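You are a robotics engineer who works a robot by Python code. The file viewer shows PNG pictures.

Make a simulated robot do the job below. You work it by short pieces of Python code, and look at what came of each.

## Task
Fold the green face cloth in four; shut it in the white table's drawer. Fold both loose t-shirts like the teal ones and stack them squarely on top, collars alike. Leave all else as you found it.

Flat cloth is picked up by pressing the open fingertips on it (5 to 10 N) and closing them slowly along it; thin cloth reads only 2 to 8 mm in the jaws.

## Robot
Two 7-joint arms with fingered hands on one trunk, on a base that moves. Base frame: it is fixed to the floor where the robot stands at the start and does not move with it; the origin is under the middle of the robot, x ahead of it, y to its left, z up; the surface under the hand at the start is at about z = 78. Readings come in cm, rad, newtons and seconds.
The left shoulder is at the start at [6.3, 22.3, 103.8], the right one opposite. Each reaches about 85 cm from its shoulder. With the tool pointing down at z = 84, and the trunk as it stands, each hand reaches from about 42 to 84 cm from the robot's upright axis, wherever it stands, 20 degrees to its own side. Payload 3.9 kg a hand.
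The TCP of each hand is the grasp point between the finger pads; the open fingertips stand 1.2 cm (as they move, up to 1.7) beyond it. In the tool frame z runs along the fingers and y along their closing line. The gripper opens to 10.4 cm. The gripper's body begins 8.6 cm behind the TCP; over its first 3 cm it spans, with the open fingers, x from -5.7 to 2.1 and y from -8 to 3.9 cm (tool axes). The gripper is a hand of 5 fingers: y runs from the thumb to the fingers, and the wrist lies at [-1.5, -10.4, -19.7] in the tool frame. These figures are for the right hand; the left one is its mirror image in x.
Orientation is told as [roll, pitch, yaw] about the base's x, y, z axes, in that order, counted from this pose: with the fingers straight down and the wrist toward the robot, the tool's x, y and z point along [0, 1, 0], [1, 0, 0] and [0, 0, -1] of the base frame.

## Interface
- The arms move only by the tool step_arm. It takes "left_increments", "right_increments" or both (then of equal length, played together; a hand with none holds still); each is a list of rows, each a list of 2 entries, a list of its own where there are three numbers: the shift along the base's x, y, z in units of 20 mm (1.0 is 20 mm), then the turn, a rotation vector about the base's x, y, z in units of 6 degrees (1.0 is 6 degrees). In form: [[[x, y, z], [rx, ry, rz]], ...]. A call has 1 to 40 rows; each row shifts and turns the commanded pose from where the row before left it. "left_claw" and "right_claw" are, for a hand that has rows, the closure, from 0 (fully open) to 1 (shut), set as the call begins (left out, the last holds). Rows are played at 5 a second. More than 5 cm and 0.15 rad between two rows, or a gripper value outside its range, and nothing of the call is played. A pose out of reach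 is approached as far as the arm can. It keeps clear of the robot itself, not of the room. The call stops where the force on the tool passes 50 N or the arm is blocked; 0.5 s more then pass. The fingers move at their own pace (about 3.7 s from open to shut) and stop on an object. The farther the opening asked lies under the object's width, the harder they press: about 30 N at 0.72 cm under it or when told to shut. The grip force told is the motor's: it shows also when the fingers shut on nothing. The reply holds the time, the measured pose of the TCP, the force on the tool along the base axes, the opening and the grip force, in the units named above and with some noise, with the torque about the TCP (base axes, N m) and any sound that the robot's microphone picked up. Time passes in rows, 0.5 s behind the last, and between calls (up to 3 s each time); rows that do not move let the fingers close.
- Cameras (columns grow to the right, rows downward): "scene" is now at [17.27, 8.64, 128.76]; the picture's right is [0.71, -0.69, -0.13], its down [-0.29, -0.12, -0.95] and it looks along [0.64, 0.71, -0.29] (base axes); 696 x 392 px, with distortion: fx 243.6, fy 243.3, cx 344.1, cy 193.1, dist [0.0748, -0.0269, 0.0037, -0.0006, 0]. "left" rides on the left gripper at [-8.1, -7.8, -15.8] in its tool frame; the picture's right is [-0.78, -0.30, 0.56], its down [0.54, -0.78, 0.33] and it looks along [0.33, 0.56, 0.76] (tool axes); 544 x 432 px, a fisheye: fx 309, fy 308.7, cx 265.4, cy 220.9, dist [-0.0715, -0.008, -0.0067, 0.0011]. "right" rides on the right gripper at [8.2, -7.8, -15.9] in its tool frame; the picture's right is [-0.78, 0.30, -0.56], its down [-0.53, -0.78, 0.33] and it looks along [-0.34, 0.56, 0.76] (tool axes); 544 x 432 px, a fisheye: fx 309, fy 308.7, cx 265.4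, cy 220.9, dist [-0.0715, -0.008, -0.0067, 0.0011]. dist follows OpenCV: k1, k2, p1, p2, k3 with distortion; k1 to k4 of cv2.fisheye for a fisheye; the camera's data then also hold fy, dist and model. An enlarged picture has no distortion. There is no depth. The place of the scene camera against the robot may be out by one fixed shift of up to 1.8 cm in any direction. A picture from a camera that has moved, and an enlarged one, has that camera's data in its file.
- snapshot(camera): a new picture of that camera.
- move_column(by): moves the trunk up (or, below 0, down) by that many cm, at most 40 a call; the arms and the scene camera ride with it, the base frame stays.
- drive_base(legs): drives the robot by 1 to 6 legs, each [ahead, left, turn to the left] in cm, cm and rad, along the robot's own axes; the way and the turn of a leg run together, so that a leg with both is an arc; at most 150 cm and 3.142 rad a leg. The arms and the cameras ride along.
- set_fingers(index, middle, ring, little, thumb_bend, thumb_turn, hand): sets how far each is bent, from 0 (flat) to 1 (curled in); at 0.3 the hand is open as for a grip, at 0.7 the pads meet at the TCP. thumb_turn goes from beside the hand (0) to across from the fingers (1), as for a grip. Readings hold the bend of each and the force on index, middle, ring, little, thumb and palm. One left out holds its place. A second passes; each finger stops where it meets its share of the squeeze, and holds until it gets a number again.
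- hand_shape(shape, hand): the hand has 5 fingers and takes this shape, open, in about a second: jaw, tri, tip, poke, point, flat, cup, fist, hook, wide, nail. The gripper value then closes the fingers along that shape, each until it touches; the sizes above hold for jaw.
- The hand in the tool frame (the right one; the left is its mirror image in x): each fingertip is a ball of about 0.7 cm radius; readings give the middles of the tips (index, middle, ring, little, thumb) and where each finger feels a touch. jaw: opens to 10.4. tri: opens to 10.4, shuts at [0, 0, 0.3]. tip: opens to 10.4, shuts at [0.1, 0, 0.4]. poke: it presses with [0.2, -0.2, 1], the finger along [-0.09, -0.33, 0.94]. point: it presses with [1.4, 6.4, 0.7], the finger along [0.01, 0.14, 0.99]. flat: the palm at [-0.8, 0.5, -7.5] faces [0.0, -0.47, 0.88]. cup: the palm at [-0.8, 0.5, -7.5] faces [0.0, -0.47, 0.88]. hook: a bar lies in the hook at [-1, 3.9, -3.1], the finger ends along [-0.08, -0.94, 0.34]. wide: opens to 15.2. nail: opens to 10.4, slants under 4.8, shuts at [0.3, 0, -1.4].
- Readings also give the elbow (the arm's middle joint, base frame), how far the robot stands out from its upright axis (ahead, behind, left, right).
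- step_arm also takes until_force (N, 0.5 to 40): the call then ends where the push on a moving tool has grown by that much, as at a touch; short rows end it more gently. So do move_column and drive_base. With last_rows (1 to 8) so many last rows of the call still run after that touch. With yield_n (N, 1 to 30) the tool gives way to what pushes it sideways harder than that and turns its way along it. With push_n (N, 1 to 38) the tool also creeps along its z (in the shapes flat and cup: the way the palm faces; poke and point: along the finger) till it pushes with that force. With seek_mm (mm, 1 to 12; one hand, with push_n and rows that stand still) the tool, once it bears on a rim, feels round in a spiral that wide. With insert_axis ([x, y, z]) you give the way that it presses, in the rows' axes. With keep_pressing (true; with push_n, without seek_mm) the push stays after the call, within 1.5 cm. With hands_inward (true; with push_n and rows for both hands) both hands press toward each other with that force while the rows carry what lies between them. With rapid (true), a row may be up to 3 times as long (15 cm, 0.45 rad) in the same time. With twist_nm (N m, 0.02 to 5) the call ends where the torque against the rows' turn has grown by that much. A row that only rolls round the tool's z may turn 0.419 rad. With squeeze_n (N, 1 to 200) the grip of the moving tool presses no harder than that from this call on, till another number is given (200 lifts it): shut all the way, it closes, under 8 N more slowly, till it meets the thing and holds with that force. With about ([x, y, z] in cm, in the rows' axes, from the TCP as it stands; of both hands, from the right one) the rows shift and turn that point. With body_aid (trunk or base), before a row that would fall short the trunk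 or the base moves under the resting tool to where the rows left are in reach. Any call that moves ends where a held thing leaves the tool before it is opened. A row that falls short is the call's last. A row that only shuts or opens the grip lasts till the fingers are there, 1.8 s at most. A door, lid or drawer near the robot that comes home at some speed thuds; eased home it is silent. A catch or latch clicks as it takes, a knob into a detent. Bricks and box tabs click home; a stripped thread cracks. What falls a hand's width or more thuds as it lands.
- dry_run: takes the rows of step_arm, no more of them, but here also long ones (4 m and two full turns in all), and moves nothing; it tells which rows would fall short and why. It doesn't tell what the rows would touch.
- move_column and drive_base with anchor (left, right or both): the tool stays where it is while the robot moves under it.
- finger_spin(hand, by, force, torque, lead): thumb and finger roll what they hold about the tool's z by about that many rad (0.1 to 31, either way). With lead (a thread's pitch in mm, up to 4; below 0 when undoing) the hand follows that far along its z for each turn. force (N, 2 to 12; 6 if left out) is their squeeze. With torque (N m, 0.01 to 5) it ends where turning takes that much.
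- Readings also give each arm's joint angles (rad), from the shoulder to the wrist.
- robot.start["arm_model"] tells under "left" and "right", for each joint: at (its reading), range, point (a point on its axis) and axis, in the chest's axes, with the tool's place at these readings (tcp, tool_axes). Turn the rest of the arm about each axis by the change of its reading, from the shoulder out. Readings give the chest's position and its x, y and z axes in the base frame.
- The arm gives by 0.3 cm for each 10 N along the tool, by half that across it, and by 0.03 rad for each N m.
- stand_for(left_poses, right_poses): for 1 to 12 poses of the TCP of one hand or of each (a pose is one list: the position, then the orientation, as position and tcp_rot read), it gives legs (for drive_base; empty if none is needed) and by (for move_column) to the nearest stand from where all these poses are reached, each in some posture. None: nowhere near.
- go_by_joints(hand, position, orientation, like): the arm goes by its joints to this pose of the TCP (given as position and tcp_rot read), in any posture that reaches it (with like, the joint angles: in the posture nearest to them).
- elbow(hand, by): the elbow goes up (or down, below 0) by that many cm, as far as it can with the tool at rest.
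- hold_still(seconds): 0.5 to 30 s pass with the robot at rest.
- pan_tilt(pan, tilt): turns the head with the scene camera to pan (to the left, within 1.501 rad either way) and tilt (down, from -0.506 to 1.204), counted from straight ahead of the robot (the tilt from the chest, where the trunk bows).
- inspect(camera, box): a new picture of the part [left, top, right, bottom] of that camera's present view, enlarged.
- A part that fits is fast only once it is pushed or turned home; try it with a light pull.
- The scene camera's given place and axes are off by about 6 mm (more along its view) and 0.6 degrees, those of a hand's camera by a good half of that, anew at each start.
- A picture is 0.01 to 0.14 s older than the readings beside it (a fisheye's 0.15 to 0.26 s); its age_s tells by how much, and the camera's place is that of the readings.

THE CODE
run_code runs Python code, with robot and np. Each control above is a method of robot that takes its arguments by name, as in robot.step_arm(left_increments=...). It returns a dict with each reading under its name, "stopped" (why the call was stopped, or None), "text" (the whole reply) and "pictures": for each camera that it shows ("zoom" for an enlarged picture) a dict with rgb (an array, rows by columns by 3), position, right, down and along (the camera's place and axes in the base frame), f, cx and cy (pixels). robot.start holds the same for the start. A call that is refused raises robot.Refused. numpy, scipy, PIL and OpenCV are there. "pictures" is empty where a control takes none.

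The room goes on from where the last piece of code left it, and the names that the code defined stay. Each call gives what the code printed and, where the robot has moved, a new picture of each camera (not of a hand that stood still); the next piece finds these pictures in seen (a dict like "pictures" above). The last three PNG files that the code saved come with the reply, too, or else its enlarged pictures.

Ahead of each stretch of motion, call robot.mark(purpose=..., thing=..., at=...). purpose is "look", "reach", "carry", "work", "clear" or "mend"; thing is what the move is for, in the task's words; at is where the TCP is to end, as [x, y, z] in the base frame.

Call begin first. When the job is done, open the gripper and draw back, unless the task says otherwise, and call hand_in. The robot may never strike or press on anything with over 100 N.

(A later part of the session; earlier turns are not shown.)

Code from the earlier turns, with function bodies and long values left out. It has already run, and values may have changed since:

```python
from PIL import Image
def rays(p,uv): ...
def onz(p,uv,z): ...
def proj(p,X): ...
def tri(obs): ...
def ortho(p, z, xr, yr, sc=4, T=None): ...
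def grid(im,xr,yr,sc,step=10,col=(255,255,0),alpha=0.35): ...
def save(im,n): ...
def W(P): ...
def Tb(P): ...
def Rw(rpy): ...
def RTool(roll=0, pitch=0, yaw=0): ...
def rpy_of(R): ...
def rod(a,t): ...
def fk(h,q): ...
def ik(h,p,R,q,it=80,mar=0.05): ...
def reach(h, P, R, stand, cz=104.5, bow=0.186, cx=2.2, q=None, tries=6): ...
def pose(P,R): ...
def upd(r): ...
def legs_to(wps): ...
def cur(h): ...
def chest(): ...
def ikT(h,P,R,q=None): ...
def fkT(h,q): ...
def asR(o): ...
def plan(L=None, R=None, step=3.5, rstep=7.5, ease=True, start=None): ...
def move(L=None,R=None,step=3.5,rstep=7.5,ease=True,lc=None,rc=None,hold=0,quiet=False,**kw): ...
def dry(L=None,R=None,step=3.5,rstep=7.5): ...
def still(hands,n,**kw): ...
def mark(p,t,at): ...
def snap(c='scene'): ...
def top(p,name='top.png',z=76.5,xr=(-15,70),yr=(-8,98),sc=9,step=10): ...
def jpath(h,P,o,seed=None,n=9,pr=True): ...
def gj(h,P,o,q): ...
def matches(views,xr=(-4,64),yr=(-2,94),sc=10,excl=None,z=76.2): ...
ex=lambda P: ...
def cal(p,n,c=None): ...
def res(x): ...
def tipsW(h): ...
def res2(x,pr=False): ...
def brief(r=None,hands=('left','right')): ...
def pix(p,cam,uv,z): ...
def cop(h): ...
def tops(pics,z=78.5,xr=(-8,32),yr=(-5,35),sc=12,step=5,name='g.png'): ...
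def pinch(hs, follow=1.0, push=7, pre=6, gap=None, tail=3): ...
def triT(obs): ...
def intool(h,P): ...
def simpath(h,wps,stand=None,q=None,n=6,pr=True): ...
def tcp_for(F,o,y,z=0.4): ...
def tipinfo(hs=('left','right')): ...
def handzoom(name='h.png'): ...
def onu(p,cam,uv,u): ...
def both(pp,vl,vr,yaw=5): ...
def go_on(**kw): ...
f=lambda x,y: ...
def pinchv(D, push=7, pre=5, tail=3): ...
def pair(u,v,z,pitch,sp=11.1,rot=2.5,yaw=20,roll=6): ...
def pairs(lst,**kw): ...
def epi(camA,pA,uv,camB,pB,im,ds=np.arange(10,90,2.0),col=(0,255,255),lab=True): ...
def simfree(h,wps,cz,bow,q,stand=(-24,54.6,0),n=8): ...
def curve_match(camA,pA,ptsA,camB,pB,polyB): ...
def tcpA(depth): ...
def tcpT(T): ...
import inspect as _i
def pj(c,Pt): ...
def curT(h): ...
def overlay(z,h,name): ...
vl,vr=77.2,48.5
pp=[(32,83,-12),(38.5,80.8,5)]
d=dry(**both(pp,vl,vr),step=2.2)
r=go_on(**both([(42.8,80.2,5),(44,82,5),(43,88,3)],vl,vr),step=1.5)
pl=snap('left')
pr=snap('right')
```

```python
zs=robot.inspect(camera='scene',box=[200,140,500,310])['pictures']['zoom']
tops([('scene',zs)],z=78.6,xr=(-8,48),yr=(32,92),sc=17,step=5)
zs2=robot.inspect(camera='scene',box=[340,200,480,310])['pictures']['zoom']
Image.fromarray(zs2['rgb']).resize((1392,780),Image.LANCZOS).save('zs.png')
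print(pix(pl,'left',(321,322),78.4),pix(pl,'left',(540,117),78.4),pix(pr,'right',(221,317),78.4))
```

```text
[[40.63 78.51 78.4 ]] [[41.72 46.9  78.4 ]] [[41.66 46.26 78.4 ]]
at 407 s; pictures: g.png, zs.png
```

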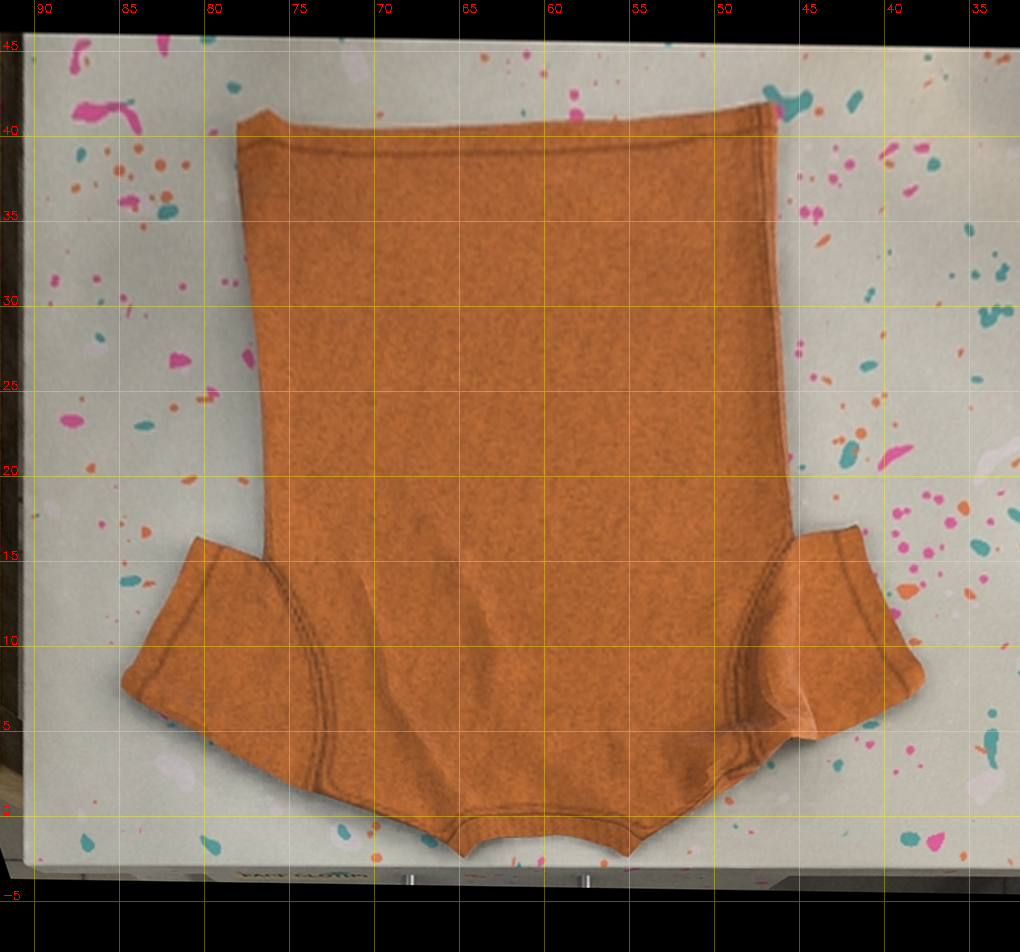

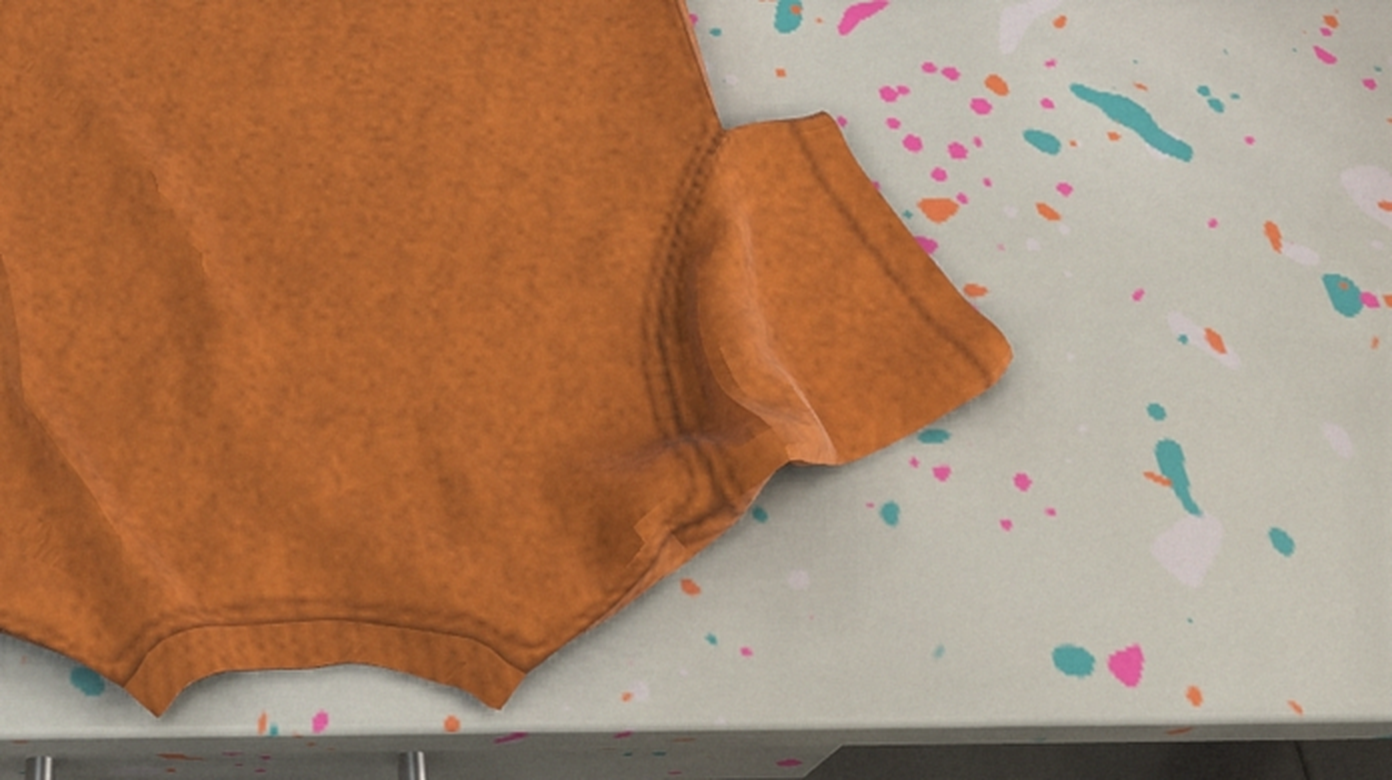

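```python
def cen(u): return 62.25+0.054*(u-41.2)
Lw=[([26,61,91],(0,4,-48)),([11,42,86],(0,4,-85)),([9.4,40.0,82.3],(0,4,-87)),([9.4,40.0,79.8],(0,4,-87))]
Rw_=[([40.5,47.5,87.5],(0,0,48)),([38.4,47.7,84.5],(0,-2.5,85)),([38.3,47.8,82],(0,-2.5,88)),([38.3,47.8,79.8],(0,-2.5,88))]
simpath('left',[cur('left')]+Lw+[([9.6,51.2,86.5],(0,-15,-87)),([9.3,60,82],(0,-35,-87)),([9,66,81.1],(0,0,-87))]); simpath('right',[cur('right')]+Rw_+[([38,52.9,84],(-7,11,88)),([37.8,56.8,81.3],(-14,25,88))])
d=dry(L=Lw,R=Rw_)
if 'every row' in d['text']:
    mark('reach','orange t-shirt right edge',Rw_[-1][0])
    r=move(L=Lw,R=Rw_,lc=0.58,rc=0.65); zl,zr=handzoom()
```

```text
l [42.96 77.21 87.98]  err 0.0 [ 1.65  0.37 -1.75  0.93  1.34 -0.91  0.62] elbow [  7.  94. 112.]
l [26. 61. 91.] (0, 4, -48) err 0.0 [ 1.71  0.41 -1.71  1.56  1.42 -0.92  0.39] elbow [  7.  95. 115.]
l [11. 42. 86.] (0, 4, -85) err 0.0 [ 1.59 -0.03 -1.71  1.48  1.49 -0.85  0.07] elbow [  9.  81. 111.]
l [ 9.4 40.  82.3] (0, 4, -87) err 0.0 [ 1.53 -0.1  -1.76  1.43  1.44 -0.81  0.06] elbow [  8.  79. 109.]
l [ 9.4 40.  79.8] (0, 4, -87) err 0.0 [ 1.48 -0.11 -1.79  1.4   1.41 -0.77  0.04] elbow [  8.  79. 107.]
l [ 9.6 51.2 86.5] (0, -15, -87) err 0.0 [ 1.49  0.44 -1.71  1.9   1.39 -0.51 -0.03] elbow [  6.  96. 108.]
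l [ 9.3 60.  82. ] (0, -35, -87) err 0.0 [ 0.94  0.79 -1.37  1.91  2.1  -0.43 -1.19] elbow [ -5. 106.  97.]
l [ 9.  66.  81.1] (0, 0, -87) err 0.0 [ 1.54  0.72 -1.85  2.02  1.5  -0.66 -0.26] elbow [  2. 104. 109.]
r [42.97 48.52 87.95]  err 0.0 [ 1.52  0.3  -1.46  0.88  1.13 -1.03  0.56] elbow [  7.  32. 109.]
r [40.5 47.5 87.5] (0, 0, 48) err 0.0 [ 1.44  0.39 -1.27  0.83  1.58 -1.02 -0.52] elbow [  6.  29. 107.]
r [38.4 47.7 84.5] (0, -2.5, 85) err 0.7 [ 1.48  0.1  -1.14  0.13  1.83 -1.41 -1.57] elbow [  8.  38. 108.]
r [38.3 47.8 82. ] (0, -2.5, 88) err 1.5 [ 1.46  0.05 -1.14  0.08  1.84 -1.41 -1.69] elbow [  8.  40. 108.]
r [38.3 47.8 79.8] (0, -2.5, 88) err 1.8 [ 1.44  0.03 -1.15  0.08  1.86 -1.39 -1.74] elbow [  8.  40. 107.]
r [38.  52.9 84. ] (-7, 11, 88) err 1.3 [ 1.52 -0.08 -1.29  0.08  1.71 -1.31 -1.52] elbow [  8.  44. 109.]
r [37.8 56.8 81.3] (-14, 25, 88) err 1.2 [ 1.49 -0.23 -1.46  0.08  1.56 -1.19 -1.39] elbow [  7.  49. 108.]
17 rows: right hand would fall short: row 14, 15, 16, 17 (row 14: the arm is stretched; short by 0.3 cm and 0.052 rad; the last pose is in reach with the trunk moved by -15.0 cm; with body_aid the robot looks for a place from which the rows are in reach)
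left fingertips at the last pose, as now bent (base frame): [[94.1, 66.6, 79.3], [95.7, 67.0, 79.3], [97.3, 67.3, 79.6], [98.8, 67.4, 80.9], [93.8, 70.1, 79.7]]
right fingertips at the last pose, as now bent (base frame): [[119.9, 83.8, 79.6], [121.6, 84.1, 79.6], [123.3, 84.4, 79.9], [124.7, 84.8, 81.2], [121.1, 80.3, 79.5]]
at 407 s; pictures: scene
```

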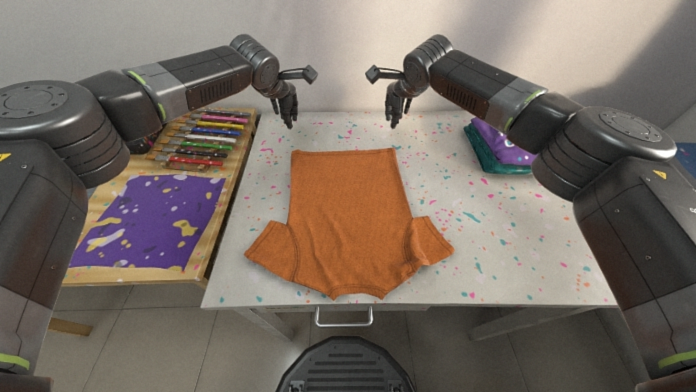

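```python
simpath('right',[cur('right')]+Rw_+[([38,52.9,84],(-7,11,88)),([37.8,56.8,81.3],(-14,25,88))],stand=(-24.3,62.0,-0.5))
mark('reach','orange t-shirt right edge',Rw_[-1][0])
r=upd(robot.drive_base(legs=legs_to([(-24.3,62.0,-0.5)]))); brief(r)
d=dry(L=Lw,R=Rw_)
if 'every row' in d['text']:
    r=move(L=Lw,R=Rw_,lc=0.58,rc=0.65); zl,zr=handzoom()
```

```text
r [42.97 48.52 87.95]  err 0.0 [ 1.52  0.41 -1.48  1.12  1.08 -1.08  0.71] elbow [  9.  28. 109.]
r [40.5 47.5 87.5] (0, 0, 48) err 0.0 [ 1.44  0.52 -1.34  1.08  1.57 -0.98 -0.37] elbow [  8.  25. 107.]
r [38.4 47.7 84.5] (0, -2.5, 85) err 0.0 [ 1.39  0.35 -1.21  0.67  1.87 -1.32 -1.31] elbow [  9.  30. 105.]
r [38.3 47.8 82. ] (0, -2.5, 88) err 0.0 [ 1.37  0.29 -1.21  0.56  1.88 -1.34 -1.43] elbow [ 10.  32. 105.]
r [38.3 47.8 79.8] (0, -2.5, 88) err 0.0 [ 1.35  0.26 -1.21  0.48  1.88 -1.33 -1.49] elbow [ 10.  33. 104.]
r [38.  52.9 84. ] (-7, 11, 88) err 0.0 [ 1.44  0.28 -1.37  0.87  1.67 -1.22 -1.1 ] elbow [ 10.  32. 107.]
r [37.8 56.8 81.3] (-14, 25, 88) err 0.0 [ 1.47  0.14 -1.54  0.89  1.45 -1.17 -0.92] elbow [ 11.  37. 107.]
L [46.18 77.18 88.04] [ 0.  3. -5.] F [ 0.1 -0.1 -0.2] gap 2.14 grip 0.1 ff [0.0, 0.0, 0.0, 0.0, 0.1, 0.0] q [ 1.65  0.37 -1.75  0.95  1.33 -0.92  0.64]
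R [46.19 48.49 88.01] [0. 3. 5.] F [ 0.5  0.7 -0.1] gap 1.99 grip 0.0 ff [0.0, 0.0, 0.0, 0.0, 0.0, 0.0] q [ 1.52  0.31 -1.46  0.89  1.13 -1.04  0.57]
   base [-24.48  62.49] -0.4 chest 113.14 0.079 t 409.0
18 rows: every row is in reach
left fingertips at the last pose, as now bent (base frame): [[94.1, 66.6, 79.3], [95.7, 67.0, 79.3], [97.3, 67.3, 79.6], [98.8, 67.5, 80.9], [93.7, 70.1, 79.6]]
right fingertips at the last pose, as now bent (base frame): [[119.9, 83.8, 79.5], [121.6, 84.1, 79.5], [123.3, 84.4, 79.8], [124.7, 84.8, 81.1], [121.1, 80.3, 79.4]]
L [ 9.39 39.96 79.84] [ -0.   4. -87.] F [ 0.  -0.3 -0.1] gap 4.22 grip 0.1 ff [0.1, 0.0, 0.0, 0.0, 0.1, 0.1] q [ 1.31 -0.08 -1.61  1.51  1.17 -0.96  0.12]
R [38.28 47.9  79.85] [ 0. -3. 88.] F [0.5 0.3 0. ] gap 3.44 grip 0.1 ff [0.0, 0.0, 0.0, 0.0, 0.1, 0.0] q [ 1.33  0.26 -1.15  0.49  1.82 -1.34 -1.48]
   base [-24.48  62.49] -0.4 chest 113.18 0.078 t 413.8
at 414 s; pictures: scene, right, left, h.png
```

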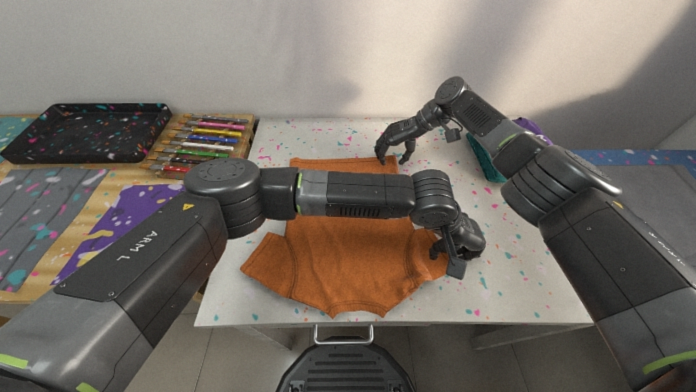

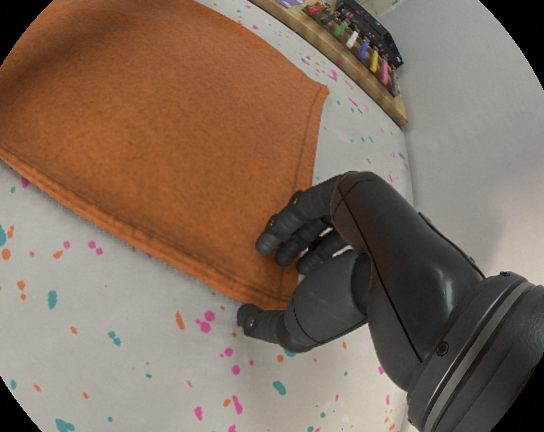

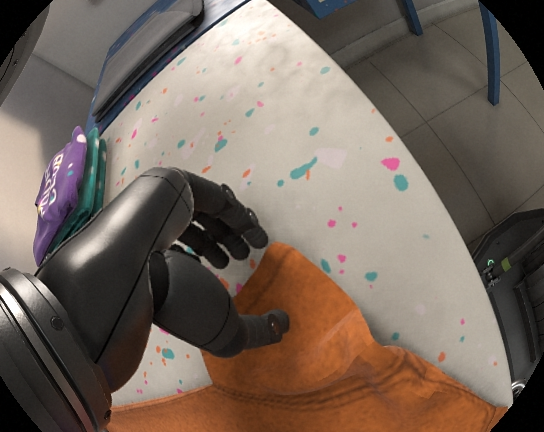

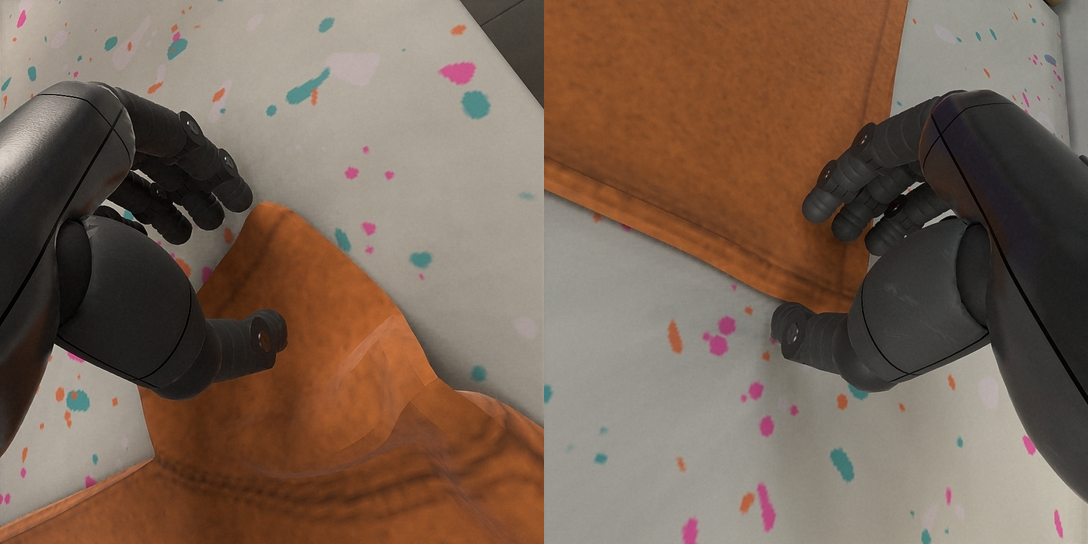

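```python
mark('reach','orange t-shirt right edge',[38.3,49.3,79.2])
r=pinch(['left','right'],follow={'left':-0.9,'right':0.9},push=7,pre=5); zl,zr=handzoom()
```

```text
pressed [('left', array([ 9.37, 39.97, 79.21]), array([-0.85,  3.01, -7.26])), ('right', array([38.29, 47.95, 79.33]), array([ 0.96, -2.94, -7.43]))]
left_mean force [0.69, -1.89, 6.73]
left_touch [[-1.02, 0.97, 1.26], None, None, None, None]
right_mean force [0.44, -0.99, 6.87]
L [ 9.27 41.49 79.22] [  0.   3. -87.] F [ 0.7 -1.7  7.1] gap 0.0 grip 9.8 ff [0.3, 0.2, 0.1, 0.0, 0.0, 0.0] q [ 1.29 -0.03 -1.62  1.56  1.15 -0.95  0.12]
R [38.49 49.24 79.39] [-0. -3. 88.] F [ 0.4 -1.   7.2] gap 0.0 grip 29.6 ff [0.0, 0.2, 0.0, 0.0, 0.0, 0.0] q [ 1.33  0.2  -1.14  0.41  1.81 -1.34 -1.51]
   base [-24.48  62.49] -0.4 chest 113.19 0.077 t 417.5
left tips [[-0.61, 0.74, 0.5], [1.09, 0.47, 0.56], [-0.01, -0.94, 0.44]] thumb-idx/mid [1.78 1.79]
right tips [[0.71, 0.45, 0.52], [-0.8, 0.28, 0.48], [0.0, -0.88, 0.43]] thumb-idx/mid [1.51 1.41]
at 418 s; pictures: scene, right, left, h.png
```

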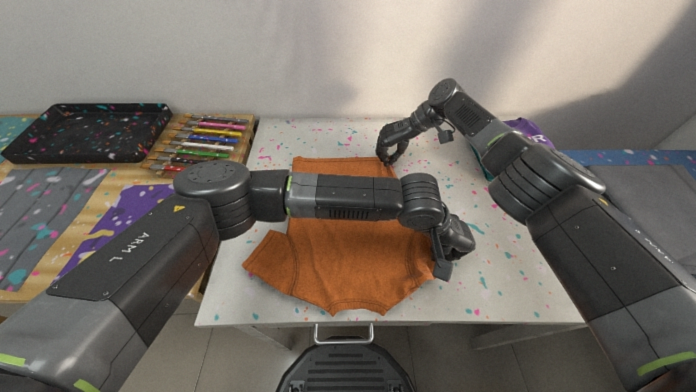

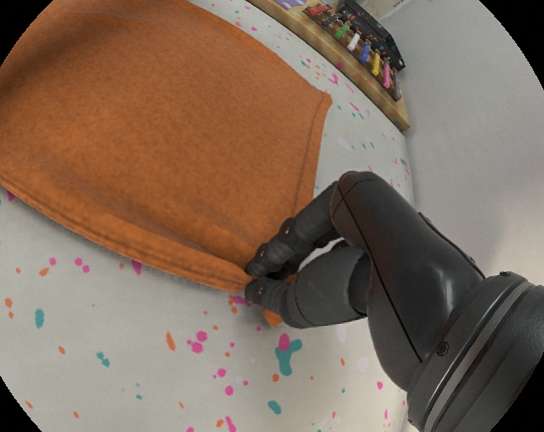

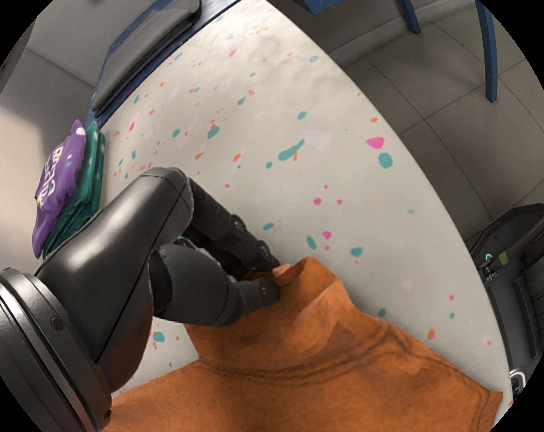

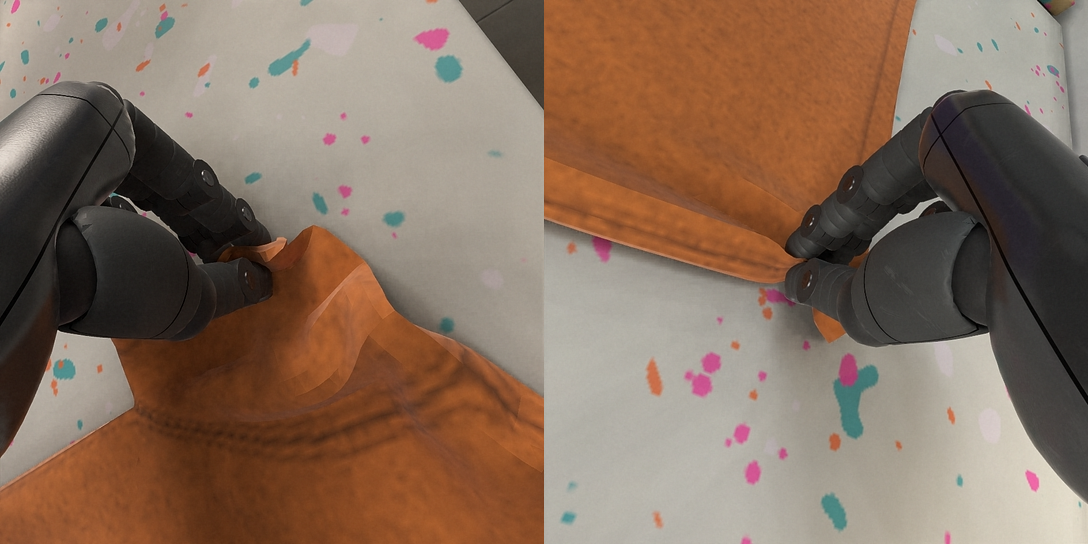

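```python
LA=[([9.3,43.3,83.6],(0,-3,-87)),([9.2,51.0,87.0],(0,-15,-87))]
RA=[([38.4,50.2,82.2],(-3,3,88)),([38.2,52.9,83.6],(-7,11,88))]
d=dry(L=LA,R=RA,step=1.8)
if 'every row' in d['text']:
    mark('work','orange t-shirt right side fold',[38,56.8,81.3])
    r=move(L=LA,R=RA,step=1.8); tipinfo(); zl,zr=handzoom()
```

```text
9 rows: every row is in reach
left fingertips at the last pose, as now bent (base frame): [[91.3, 78.3, 86.3], [92.5, 79.0, 86.1], [94.3, 80.1, 86.5], [95.7, 80.6, 87.7], [91.3, 79.6, 86.0]]
right fingertips at the last pose, as now bent (base frame): [[118.9, 87.1, 82.5], [120.4, 87.3, 82.7], [122.2, 87.4, 83.5], [123.5, 88.1, 84.8], [119.7, 86.0, 82.9]]
L [ 9.28 51.12 86.52] [  0. -15. -87.] F [ 0.2 -0.1  0. ] gap 0.0 grip 30.0 ff [0.0, 0.0, 0.1, 0.0, 0.0, 0.1] q [ 1.26  0.44 -1.48  2.02  1.17 -0.75  0.06]
R [38.08 52.8  83.11] [-7. 11. 88.] F [0.3 0.8 0.4] gap 0.0 grip 30.5 ff [0.0, 0.0, 0.0, 0.0, 0.0, 0.0] q [ 1.39  0.27 -1.28  0.85  1.58 -1.25 -1.11]
   base [-24.48  62.49] -0.4 chest 113.14 0.079 t 421.6
left tips [[-0.63, 0.84, 0.47], [0.89, 0.33, 0.48], [-0.22, -0.51, 0.32]] thumb-idx/mid [1.42 1.4 ]
right tips [[0.58, 0.43, 0.48], [-0.8, 0.28, 0.48], [0.0, -0.88, 0.43]] thumb-idx/mid [1.43 1.41]
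at 422 s; pictures: scene, right, left, h.png
```

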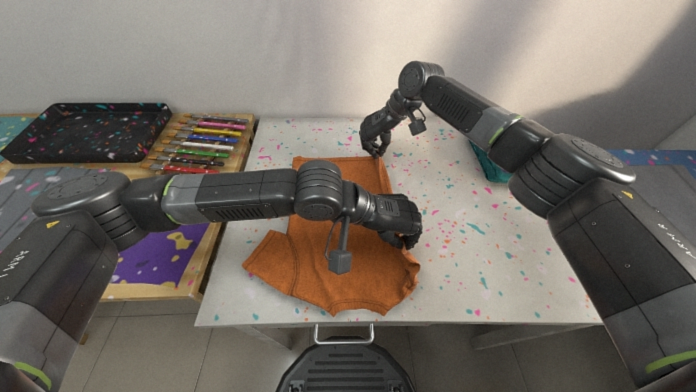

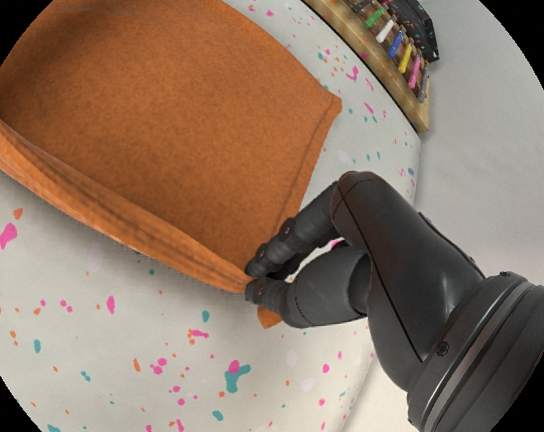

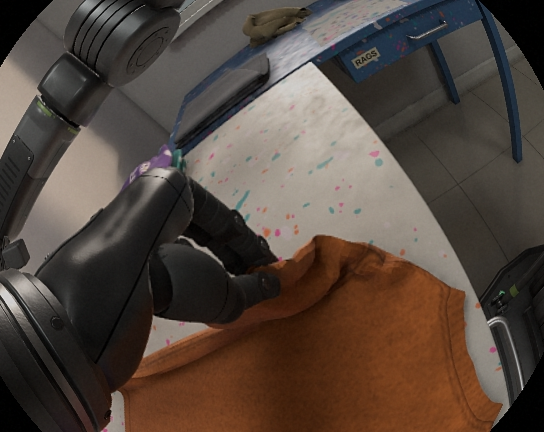

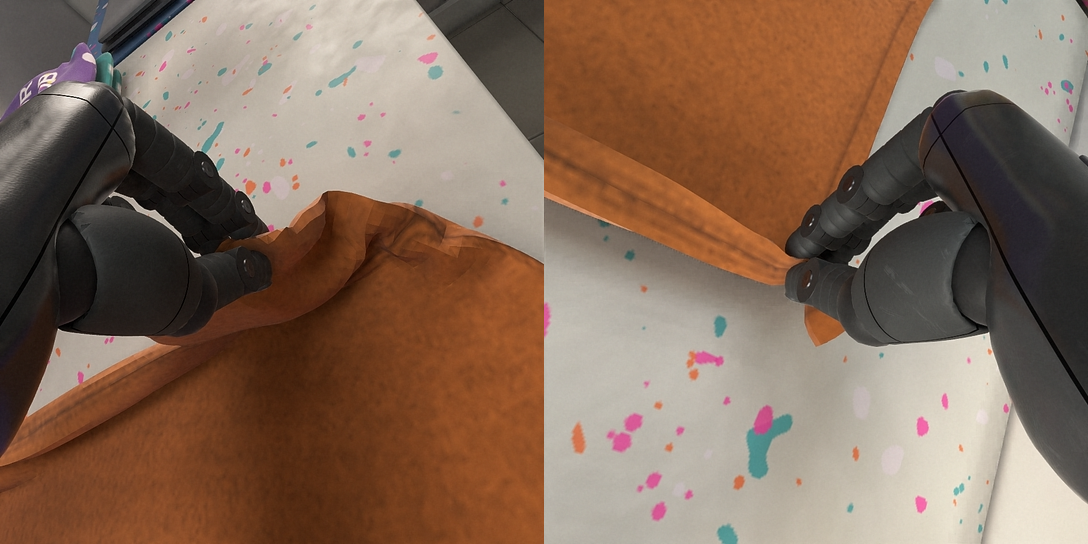

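```python
LA=[([9.0,56.3,85.6],(0,-25,-87)),([8.8,60.2,82.3],(0,-35,-87))]
RA=[([38.0,55.2,82.9],(-11,18,88)),([37.9,56.8,81.3],(-14,25,88))]
d=dry(L=LA,R=RA,step=1.6,rstep=4)
if 'every row' in d['text']:
    r=move(L=LA,R=RA,step=1.6,rstep=4); tipinfo(); zl,zr=handzoom()
    ps=snap('scene'); pl=snap('left'); pr=snap('right')
    tops([('scene',ps),('left',pl),('right',pr)],z=79.0,xr=(-8,48),yr=(42,82),sc=11,step=5)
```

```text
8 rows: every row is in reach
left fingertips at the last pose, as now bent (base frame): [[89.0, 86.9, 82.4], [90.4, 87.7, 82.1], [91.9, 88.8, 82.3], [93.2, 89.7, 83.4], [89.1, 88.2, 81.8]]
right fingertips at the last pose, as now bent (base frame): [[118.1, 90.8, 80.6], [119.4, 91.1, 80.9], [121.1, 91.5, 81.9], [122.2, 92.6, 83.3], [118.7, 89.8, 81.3]]
L [ 8.73 60.16 82.31] [ -0. -35. -87.] F [ 0.3 -0.2 -0.2] gap 0.0 grip 30.5 ff [0.0, 0.0, 0.0, 0.0, 0.1, 0.0] q [ 0.88  0.83 -1.36  2.04  1.9  -0.38 -1.01]
R [37.88 56.88 81.32] [-14.  25.  88.] F [0.7 1.3 0.6] gap 0.0 grip 30.0 ff [0.0, 0.0, 0.0, 0.0, 0.1, 0.0] q [ 1.44  0.14 -1.47  0.89  1.38 -1.2  -0.93]
   base [-24.48  62.49] -0.4 chest 113.14 0.078 t 424.3
left tips [[-0.69, 0.81, 0.56], [0.89, 0.33, 0.48], [-0.22, -0.51, 0.32]] thumb-idx/mid [1.42 1.4 ]
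right tips [[0.74, 0.35, 0.55], [-0.8, 0.28, 0.48], [0.09, -0.83, 0.41]] thumb-idx/mid [1.35 1.42]
at 424 s; pictures: scene, right, left, h.png, g.png
```

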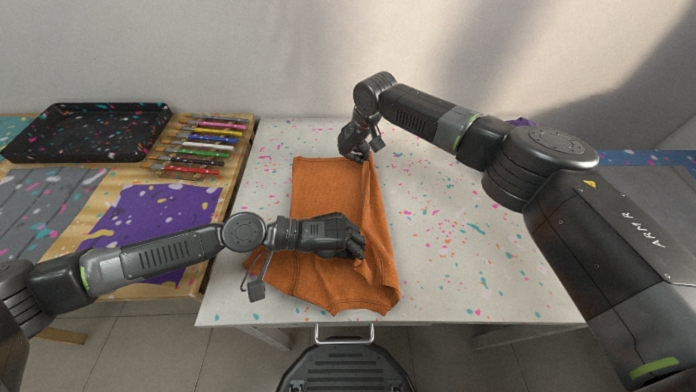

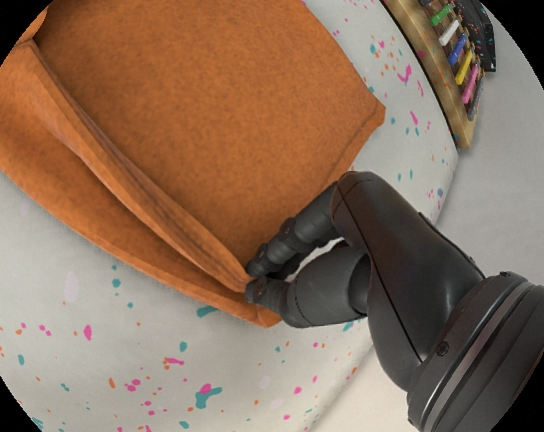

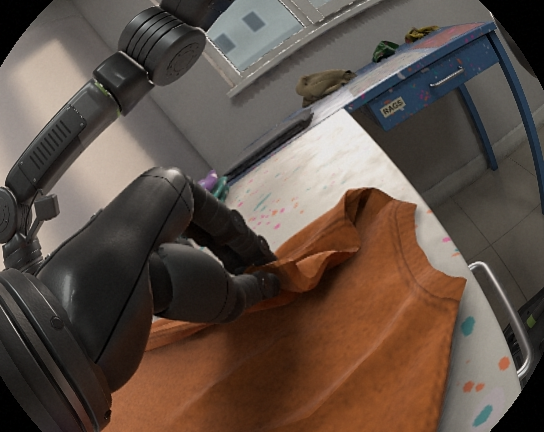

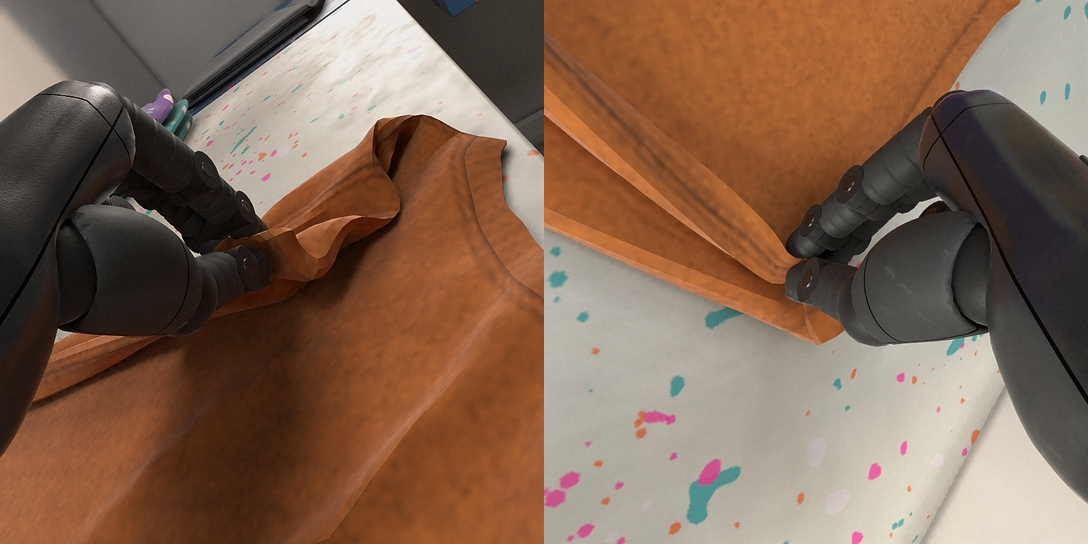

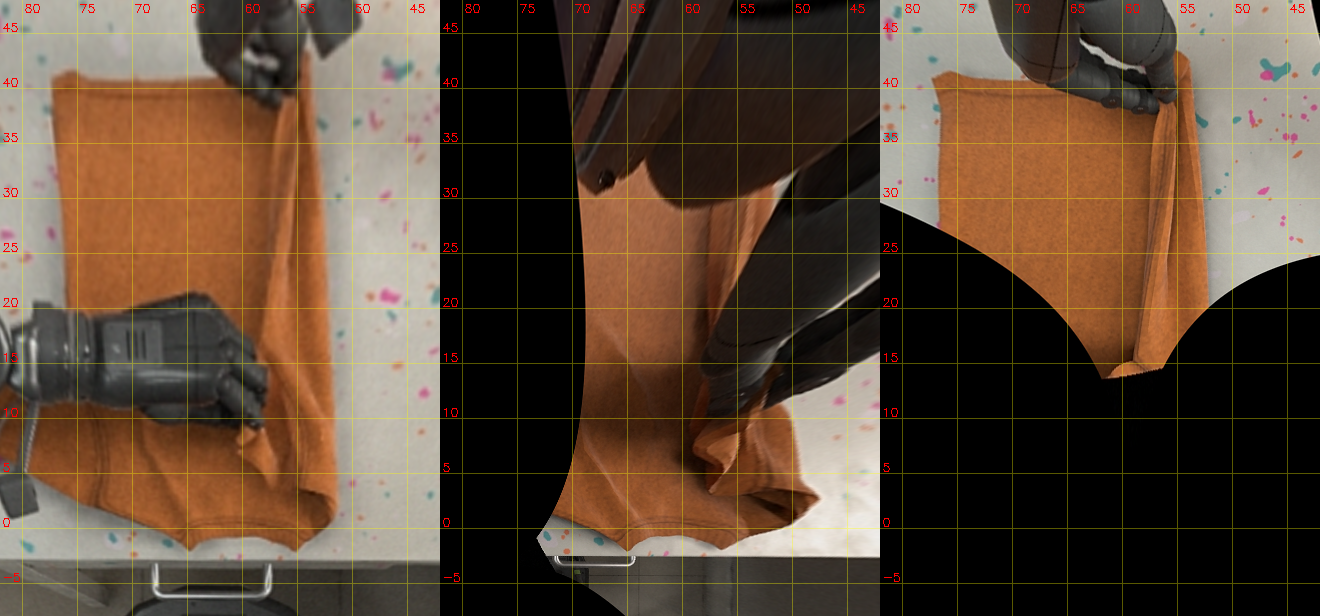

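```python
L1=[([8.8,61.0,81.8],(0,-28,-87))]; R1=[([37.9,57.5,80.9],(-14,20,88))]
L2=[([8.8,63.5,81.2],(0,-10,-87)),([8.8,67.3,81.0],(0,0,-87)),([11,69.5,85],(0,0,-82)),([19,72,90],(0,0,-75))]
R2=[([37.8,60,80.4],(-14,8,88)),([37.6,63.3,80.3],(-16,5,86)),([36,64.5,84],(-14,5,82)),([30,60,91],(-8,3,75))]
d=dry(L=L1+L2,R=R1+R2,step=1.8,rstep=6)
if 'every row' in d['text']:
    mark('work','orange t-shirt right side fold',[37.6,63.3,80.3])
    r=go_on(L=L1,R=R1,step=0.4,rstep=3,lc=0.8,rc=0.8,quiet=True)
    r=go_on(L=L2,R=R2,step=1.8,rstep=6)
    ps=snap('scene'); pl=snap('left'); pr=snap('right')
    tops([('scene',ps),('left',pl),('right',pr)],z=79.0,xr=(-8,48),yr=(45,90),sc=11,step=5)
```

```text
16 rows: every row is in reach
left fingertips at the last pose, as now bent (base frame): [[96.6, 100.7, 89.5], [97.8, 101.9, 89.5], [99.3, 103.1, 90.0], [100.7, 103.6, 91.2], [96.5, 102.1, 89.7]]
right fingertips at the last pose, as now bent (base frame): [[109.6, 92.6, 90.4], [111.1, 92.5, 90.6], [112.9, 92.1, 91.4], [114.3, 92.3, 92.8], [110.1, 91.4, 90.7]]
L [19.01 72.   90.05] [  0.   0. -75.] F [ 0.7  0.3 -0.1] gap 2.23 grip 0.2 ff [0.0, 0.0, 0.0, 0.0, 0.0, 0.0] q [ 1.52  0.88 -1.51  1.96  1.64 -0.94 -0.28]
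R [29.98 59.95 91.03] [-8.  3. 76.] F [0.6 0.7 0.1] gap 2.27 grip 0.1 ff [0.0, 0.0, 0.0, 0.0, 0.0, 0.1] q [ 1.43  0.45 -1.29  1.5   1.44 -1.14 -0.39]
   base [-24.48  62.49] -0.4 chest 113.09 0.079 t 429.3
at 429 s; pictures: scene, right, left, g.png
```

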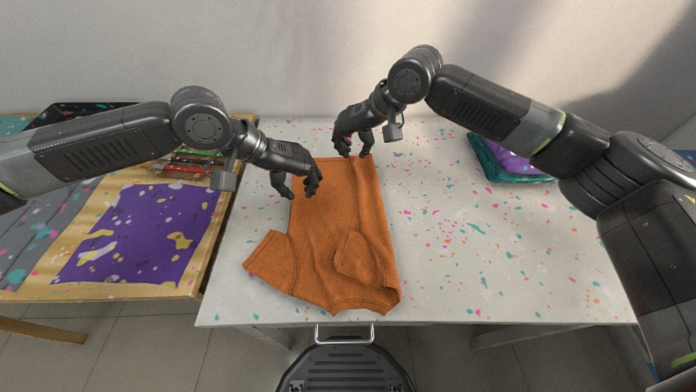

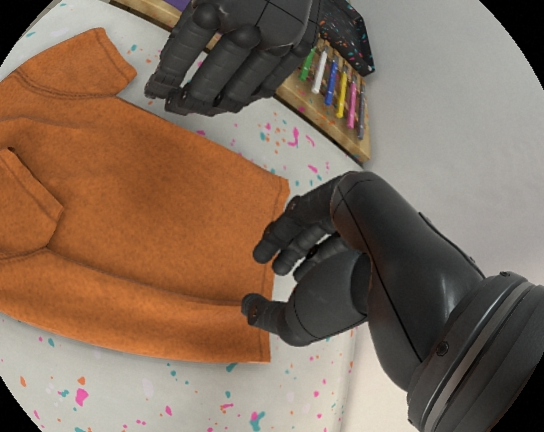

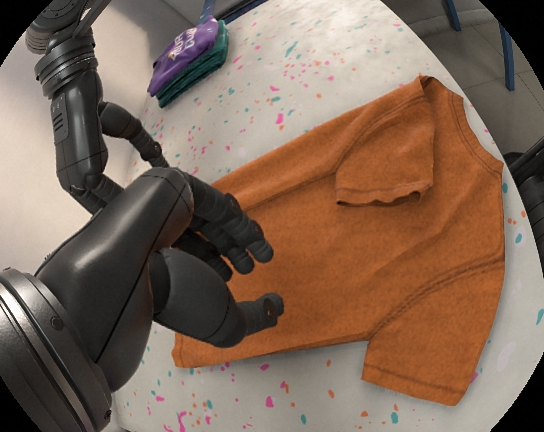

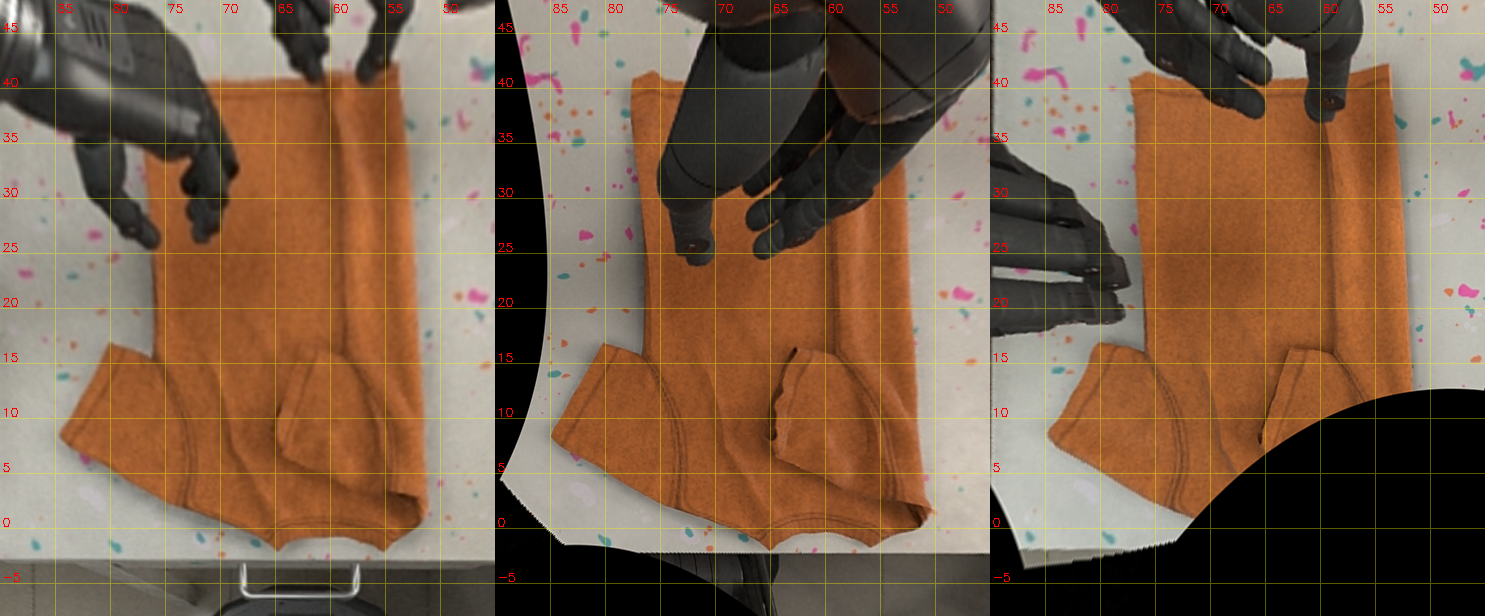

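```python
Lw=[([25,78,89.5],(0,0,-77)),([35,77.5,86],(0,-2,-82)),([37.5,75.9,83],(0,-2.5,-82)),([37.5,75.7,81.5],(0,-2.5,-82)),([37.5,75.7,79.8],(0,-2.5,-82))]
Rw_=[([24,59.5,91],(-6,3,80)),([13,68,89],(0,4,88)),([10,80,85],(0,4,92)),([9.8,82.1,82],(0,4,93)),([9.8,82.1,79.8],(0,4,93))]
simpath('left',[cur('left')]+Lw+[([37.8,70.9,83.1],(7,11,-82)),([38,67.9,81.3],(14,25,-82))]); simpath('right',[cur('right')]+Rw_+[([10,69.5,87],(0,-15,93)),([10.3,60.4,82.9],(0,-35,93))])
d=dry(L=Lw,R=Rw_)
if 'every row' in d['text']:
    mark('reach','orange t-shirt left edge',Lw[-1][0])
    r=move(L=Lw,R=Rw_,lc=0.65,rc=0.58); zl,zr=handzoom()
```

```text
l [19.01 72.   90.05]  err 0.0 [ 1.52  0.88 -1.51  1.95  1.65 -0.94 -0.29] elbow [  2. 108. 110.]
l [25.  78.  89.5] (0, 0, -77) err 0.0 [ 1.49  0.89 -1.46  1.67  1.85 -1.03 -0.67] elbow [  1. 108. 110.]
l [35.  77.5 86. ] (0, -2, -82) err 0.0 [ 1.44  0.59 -1.41  1.06  1.99 -1.16 -1.1 ] elbow [  7. 101. 107.]
l [37.5 75.9 83. ] (0, -2.5, -82) err 0.0 [ 1.4   0.45 -1.4   0.84  2.01 -1.16 -1.22] elbow [  9.  97. 106.]
l [37.5 75.7 81.5] (0, -2.5, -82) err 0.0 [ 1.38  0.44 -1.4   0.81  2.01 -1.15 -1.24] elbow [  9.  96. 105.]
l [37.5 75.7 79.8] (0, -2.5, -82) err 0.0 [ 1.35  0.42 -1.4   0.77  2.01 -1.14 -1.28] elbow [  9.  96. 104.]
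l [37.8 70.9 83.1] (7, 11, -82) err 0.0 [ 1.5   0.34 -1.57  0.95  1.78 -1.07 -0.95] elbow [ 10.  93. 108.]
l [38.  67.9 81.3] (14, 25, -82) err 0.0 [ 1.55  0.17 -1.73  0.91  1.59 -1.08 -0.79] elbow [ 12.  88. 109.]
r [29.98 59.95 91.03]  err 0.0 [ 1.43  0.44 -1.29  1.49  1.43 -1.14 -0.39] elbow [  8.  27. 107.]
r [24.  59.5 91. ] (-6, 3, 80) err 0.0 [ 1.4   0.54 -1.28  1.71  1.46 -1.16 -0.33] elbow [  7.  24. 106.]
r [13. 68. 89.] (0, 4, 88) err 0.0 [ 1.36  0.37 -1.36  1.88  1.4  -1.18 -0.09] elbow [  9.  30. 104.]
r [10. 80. 85.] (0, 4, 92) err 0.0 [ 1.32  0.02 -1.46  1.63  1.27 -1.12 -0.04] elbow [ 10.  41. 102.]
r [ 9.8 82.1 82. ] (0, 4, 93) err 0.0 [ 1.27 -0.05 -1.5   1.54  1.24 -1.07 -0.09] elbow [  9.  43. 101.]
r [ 9.8 82.1 79.8] (0, 4, 93) err 0.0 [ 1.24 -0.05 -1.53  1.51  1.22 -1.03 -0.11] elbow [  9.  43. 100.]
r [10.  69.5 87. ] (0, -15, 93) err 0.0 [ 1.17  0.51 -1.33  1.99  1.43 -0.85 -0.31] elbow [ 5. 25. 99.]
r [10.3 60.4 82.9] (0, -35, 93) err 0.0 [ 0.75  0.82 -1.09  1.92  2.06 -0.72 -1.22] elbow [-6. 17. 95.]
13 rows: every row is in reach
left fingertips at the last pose, as now bent (base frame): [[114.2, 107.4, 79.5], [115.9, 107.9, 79.5], [117.4, 108.5, 79.9], [118.8, 108.8, 81.1], [113.6, 110.9, 79.4]]
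right fingertips at the last pose, as now bent (base frame): [[84.8, 111.1, 79.3], [86.5, 111.5, 79.3], [88.1, 112.0, 79.7], [89.5, 112.7, 80.8], [86.3, 107.8, 79.6]]
L [37.52 75.72 79.75] [  0.  -3. -82.] F [ 0.3 -0.3 -0.1] gap 3.72 grip 0.1 ff [0.0, 0.1, 0.0, 0.1, 0.0, 0.2] q [ 1.34  0.42 -1.36  0.79  1.98 -1.14 -1.26]
R [ 9.91 82.03 79.77] [-0.  4. 93.] F [0.5 0.7 0. ] gap 4.39 grip 0.2 ff [0.1, 0.1, 0.1, 0.0, 0.0, 0.0] q [ 1.25 -0.04 -1.53  1.52  1.22 -1.02 -0.09]
   base [-24.48  62.49] -0.4 chest 113.17 0.078 t 433.0
at 433 s; pictures: scene, right, left, h.png
```

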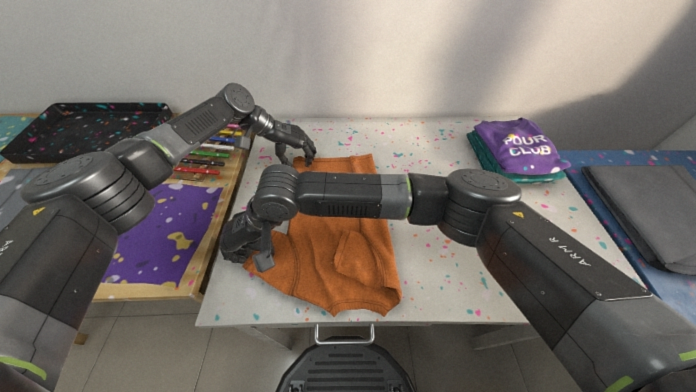

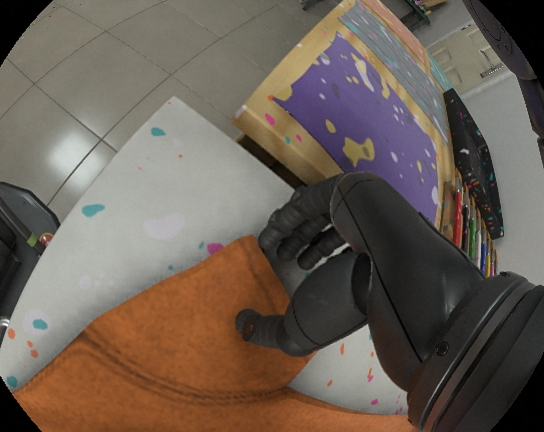

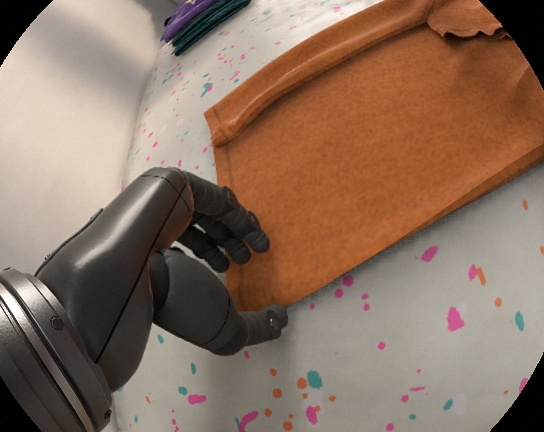

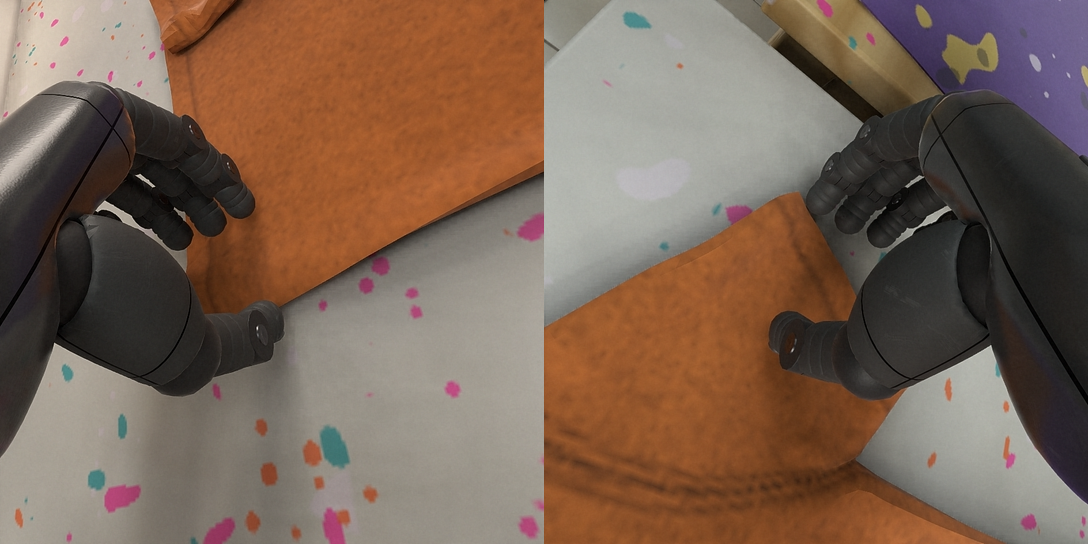

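```python
mark('reach','orange t-shirt left edge',[37.6,74.3,79.2])
r=pinch(['left','right'],follow={'left':0.9,'right':-0.9},push=7,pre=5); zl,zr=handzoom()
```

```text
pressed [('left', array([37.59, 75.65, 79.22]), array([-1.41, -3.1 , -7.62])), ('right', array([ 9.88, 82.09, 79.36]), array([ 1.47,  1.55, -8.14]))]
left_mean force [-0.1, 0.58, 5.93]
right_mean force [-0.36, 1.88, 7.41]
L [37.75 74.22 79.28] [  0.  -3. -82.] F [ 0.6 -0.3  4.6] gap 0.0 grip 30.2 ff [0.0, 0.1, 0.1, 0.0, 0.1, 0.0] q [ 1.33  0.38 -1.35  0.75  1.97 -1.13 -1.27]
R [ 9.93 80.34 79.28] [ 0.  4. 93.] F [0.  0.2 7.3] gap 0.0 grip 29.9 ff [0.0, 0.0, 0.0, 0.0, 0.0, 0.0] q [ 1.23  0.02 -1.54  1.57  1.21 -1.02 -0.1 ]
   base [-24.48  62.49] -0.4 chest 113.17 0.077 t 436.8
left tips [[-0.73, 0.22, 0.41], [1.06, 0.17, 0.35], [0.01, -0.97, 0.39]] thumb-idx/mid [1.4  1.55]
right tips [[0.6, 0.27, 0.37], [-1.24, -0.12, 0.36], [-0.02, -0.92, 0.39]] thumb-idx/mid [1.34 1.46]
at 437 s; pictures: scene, right, left, h.png
```

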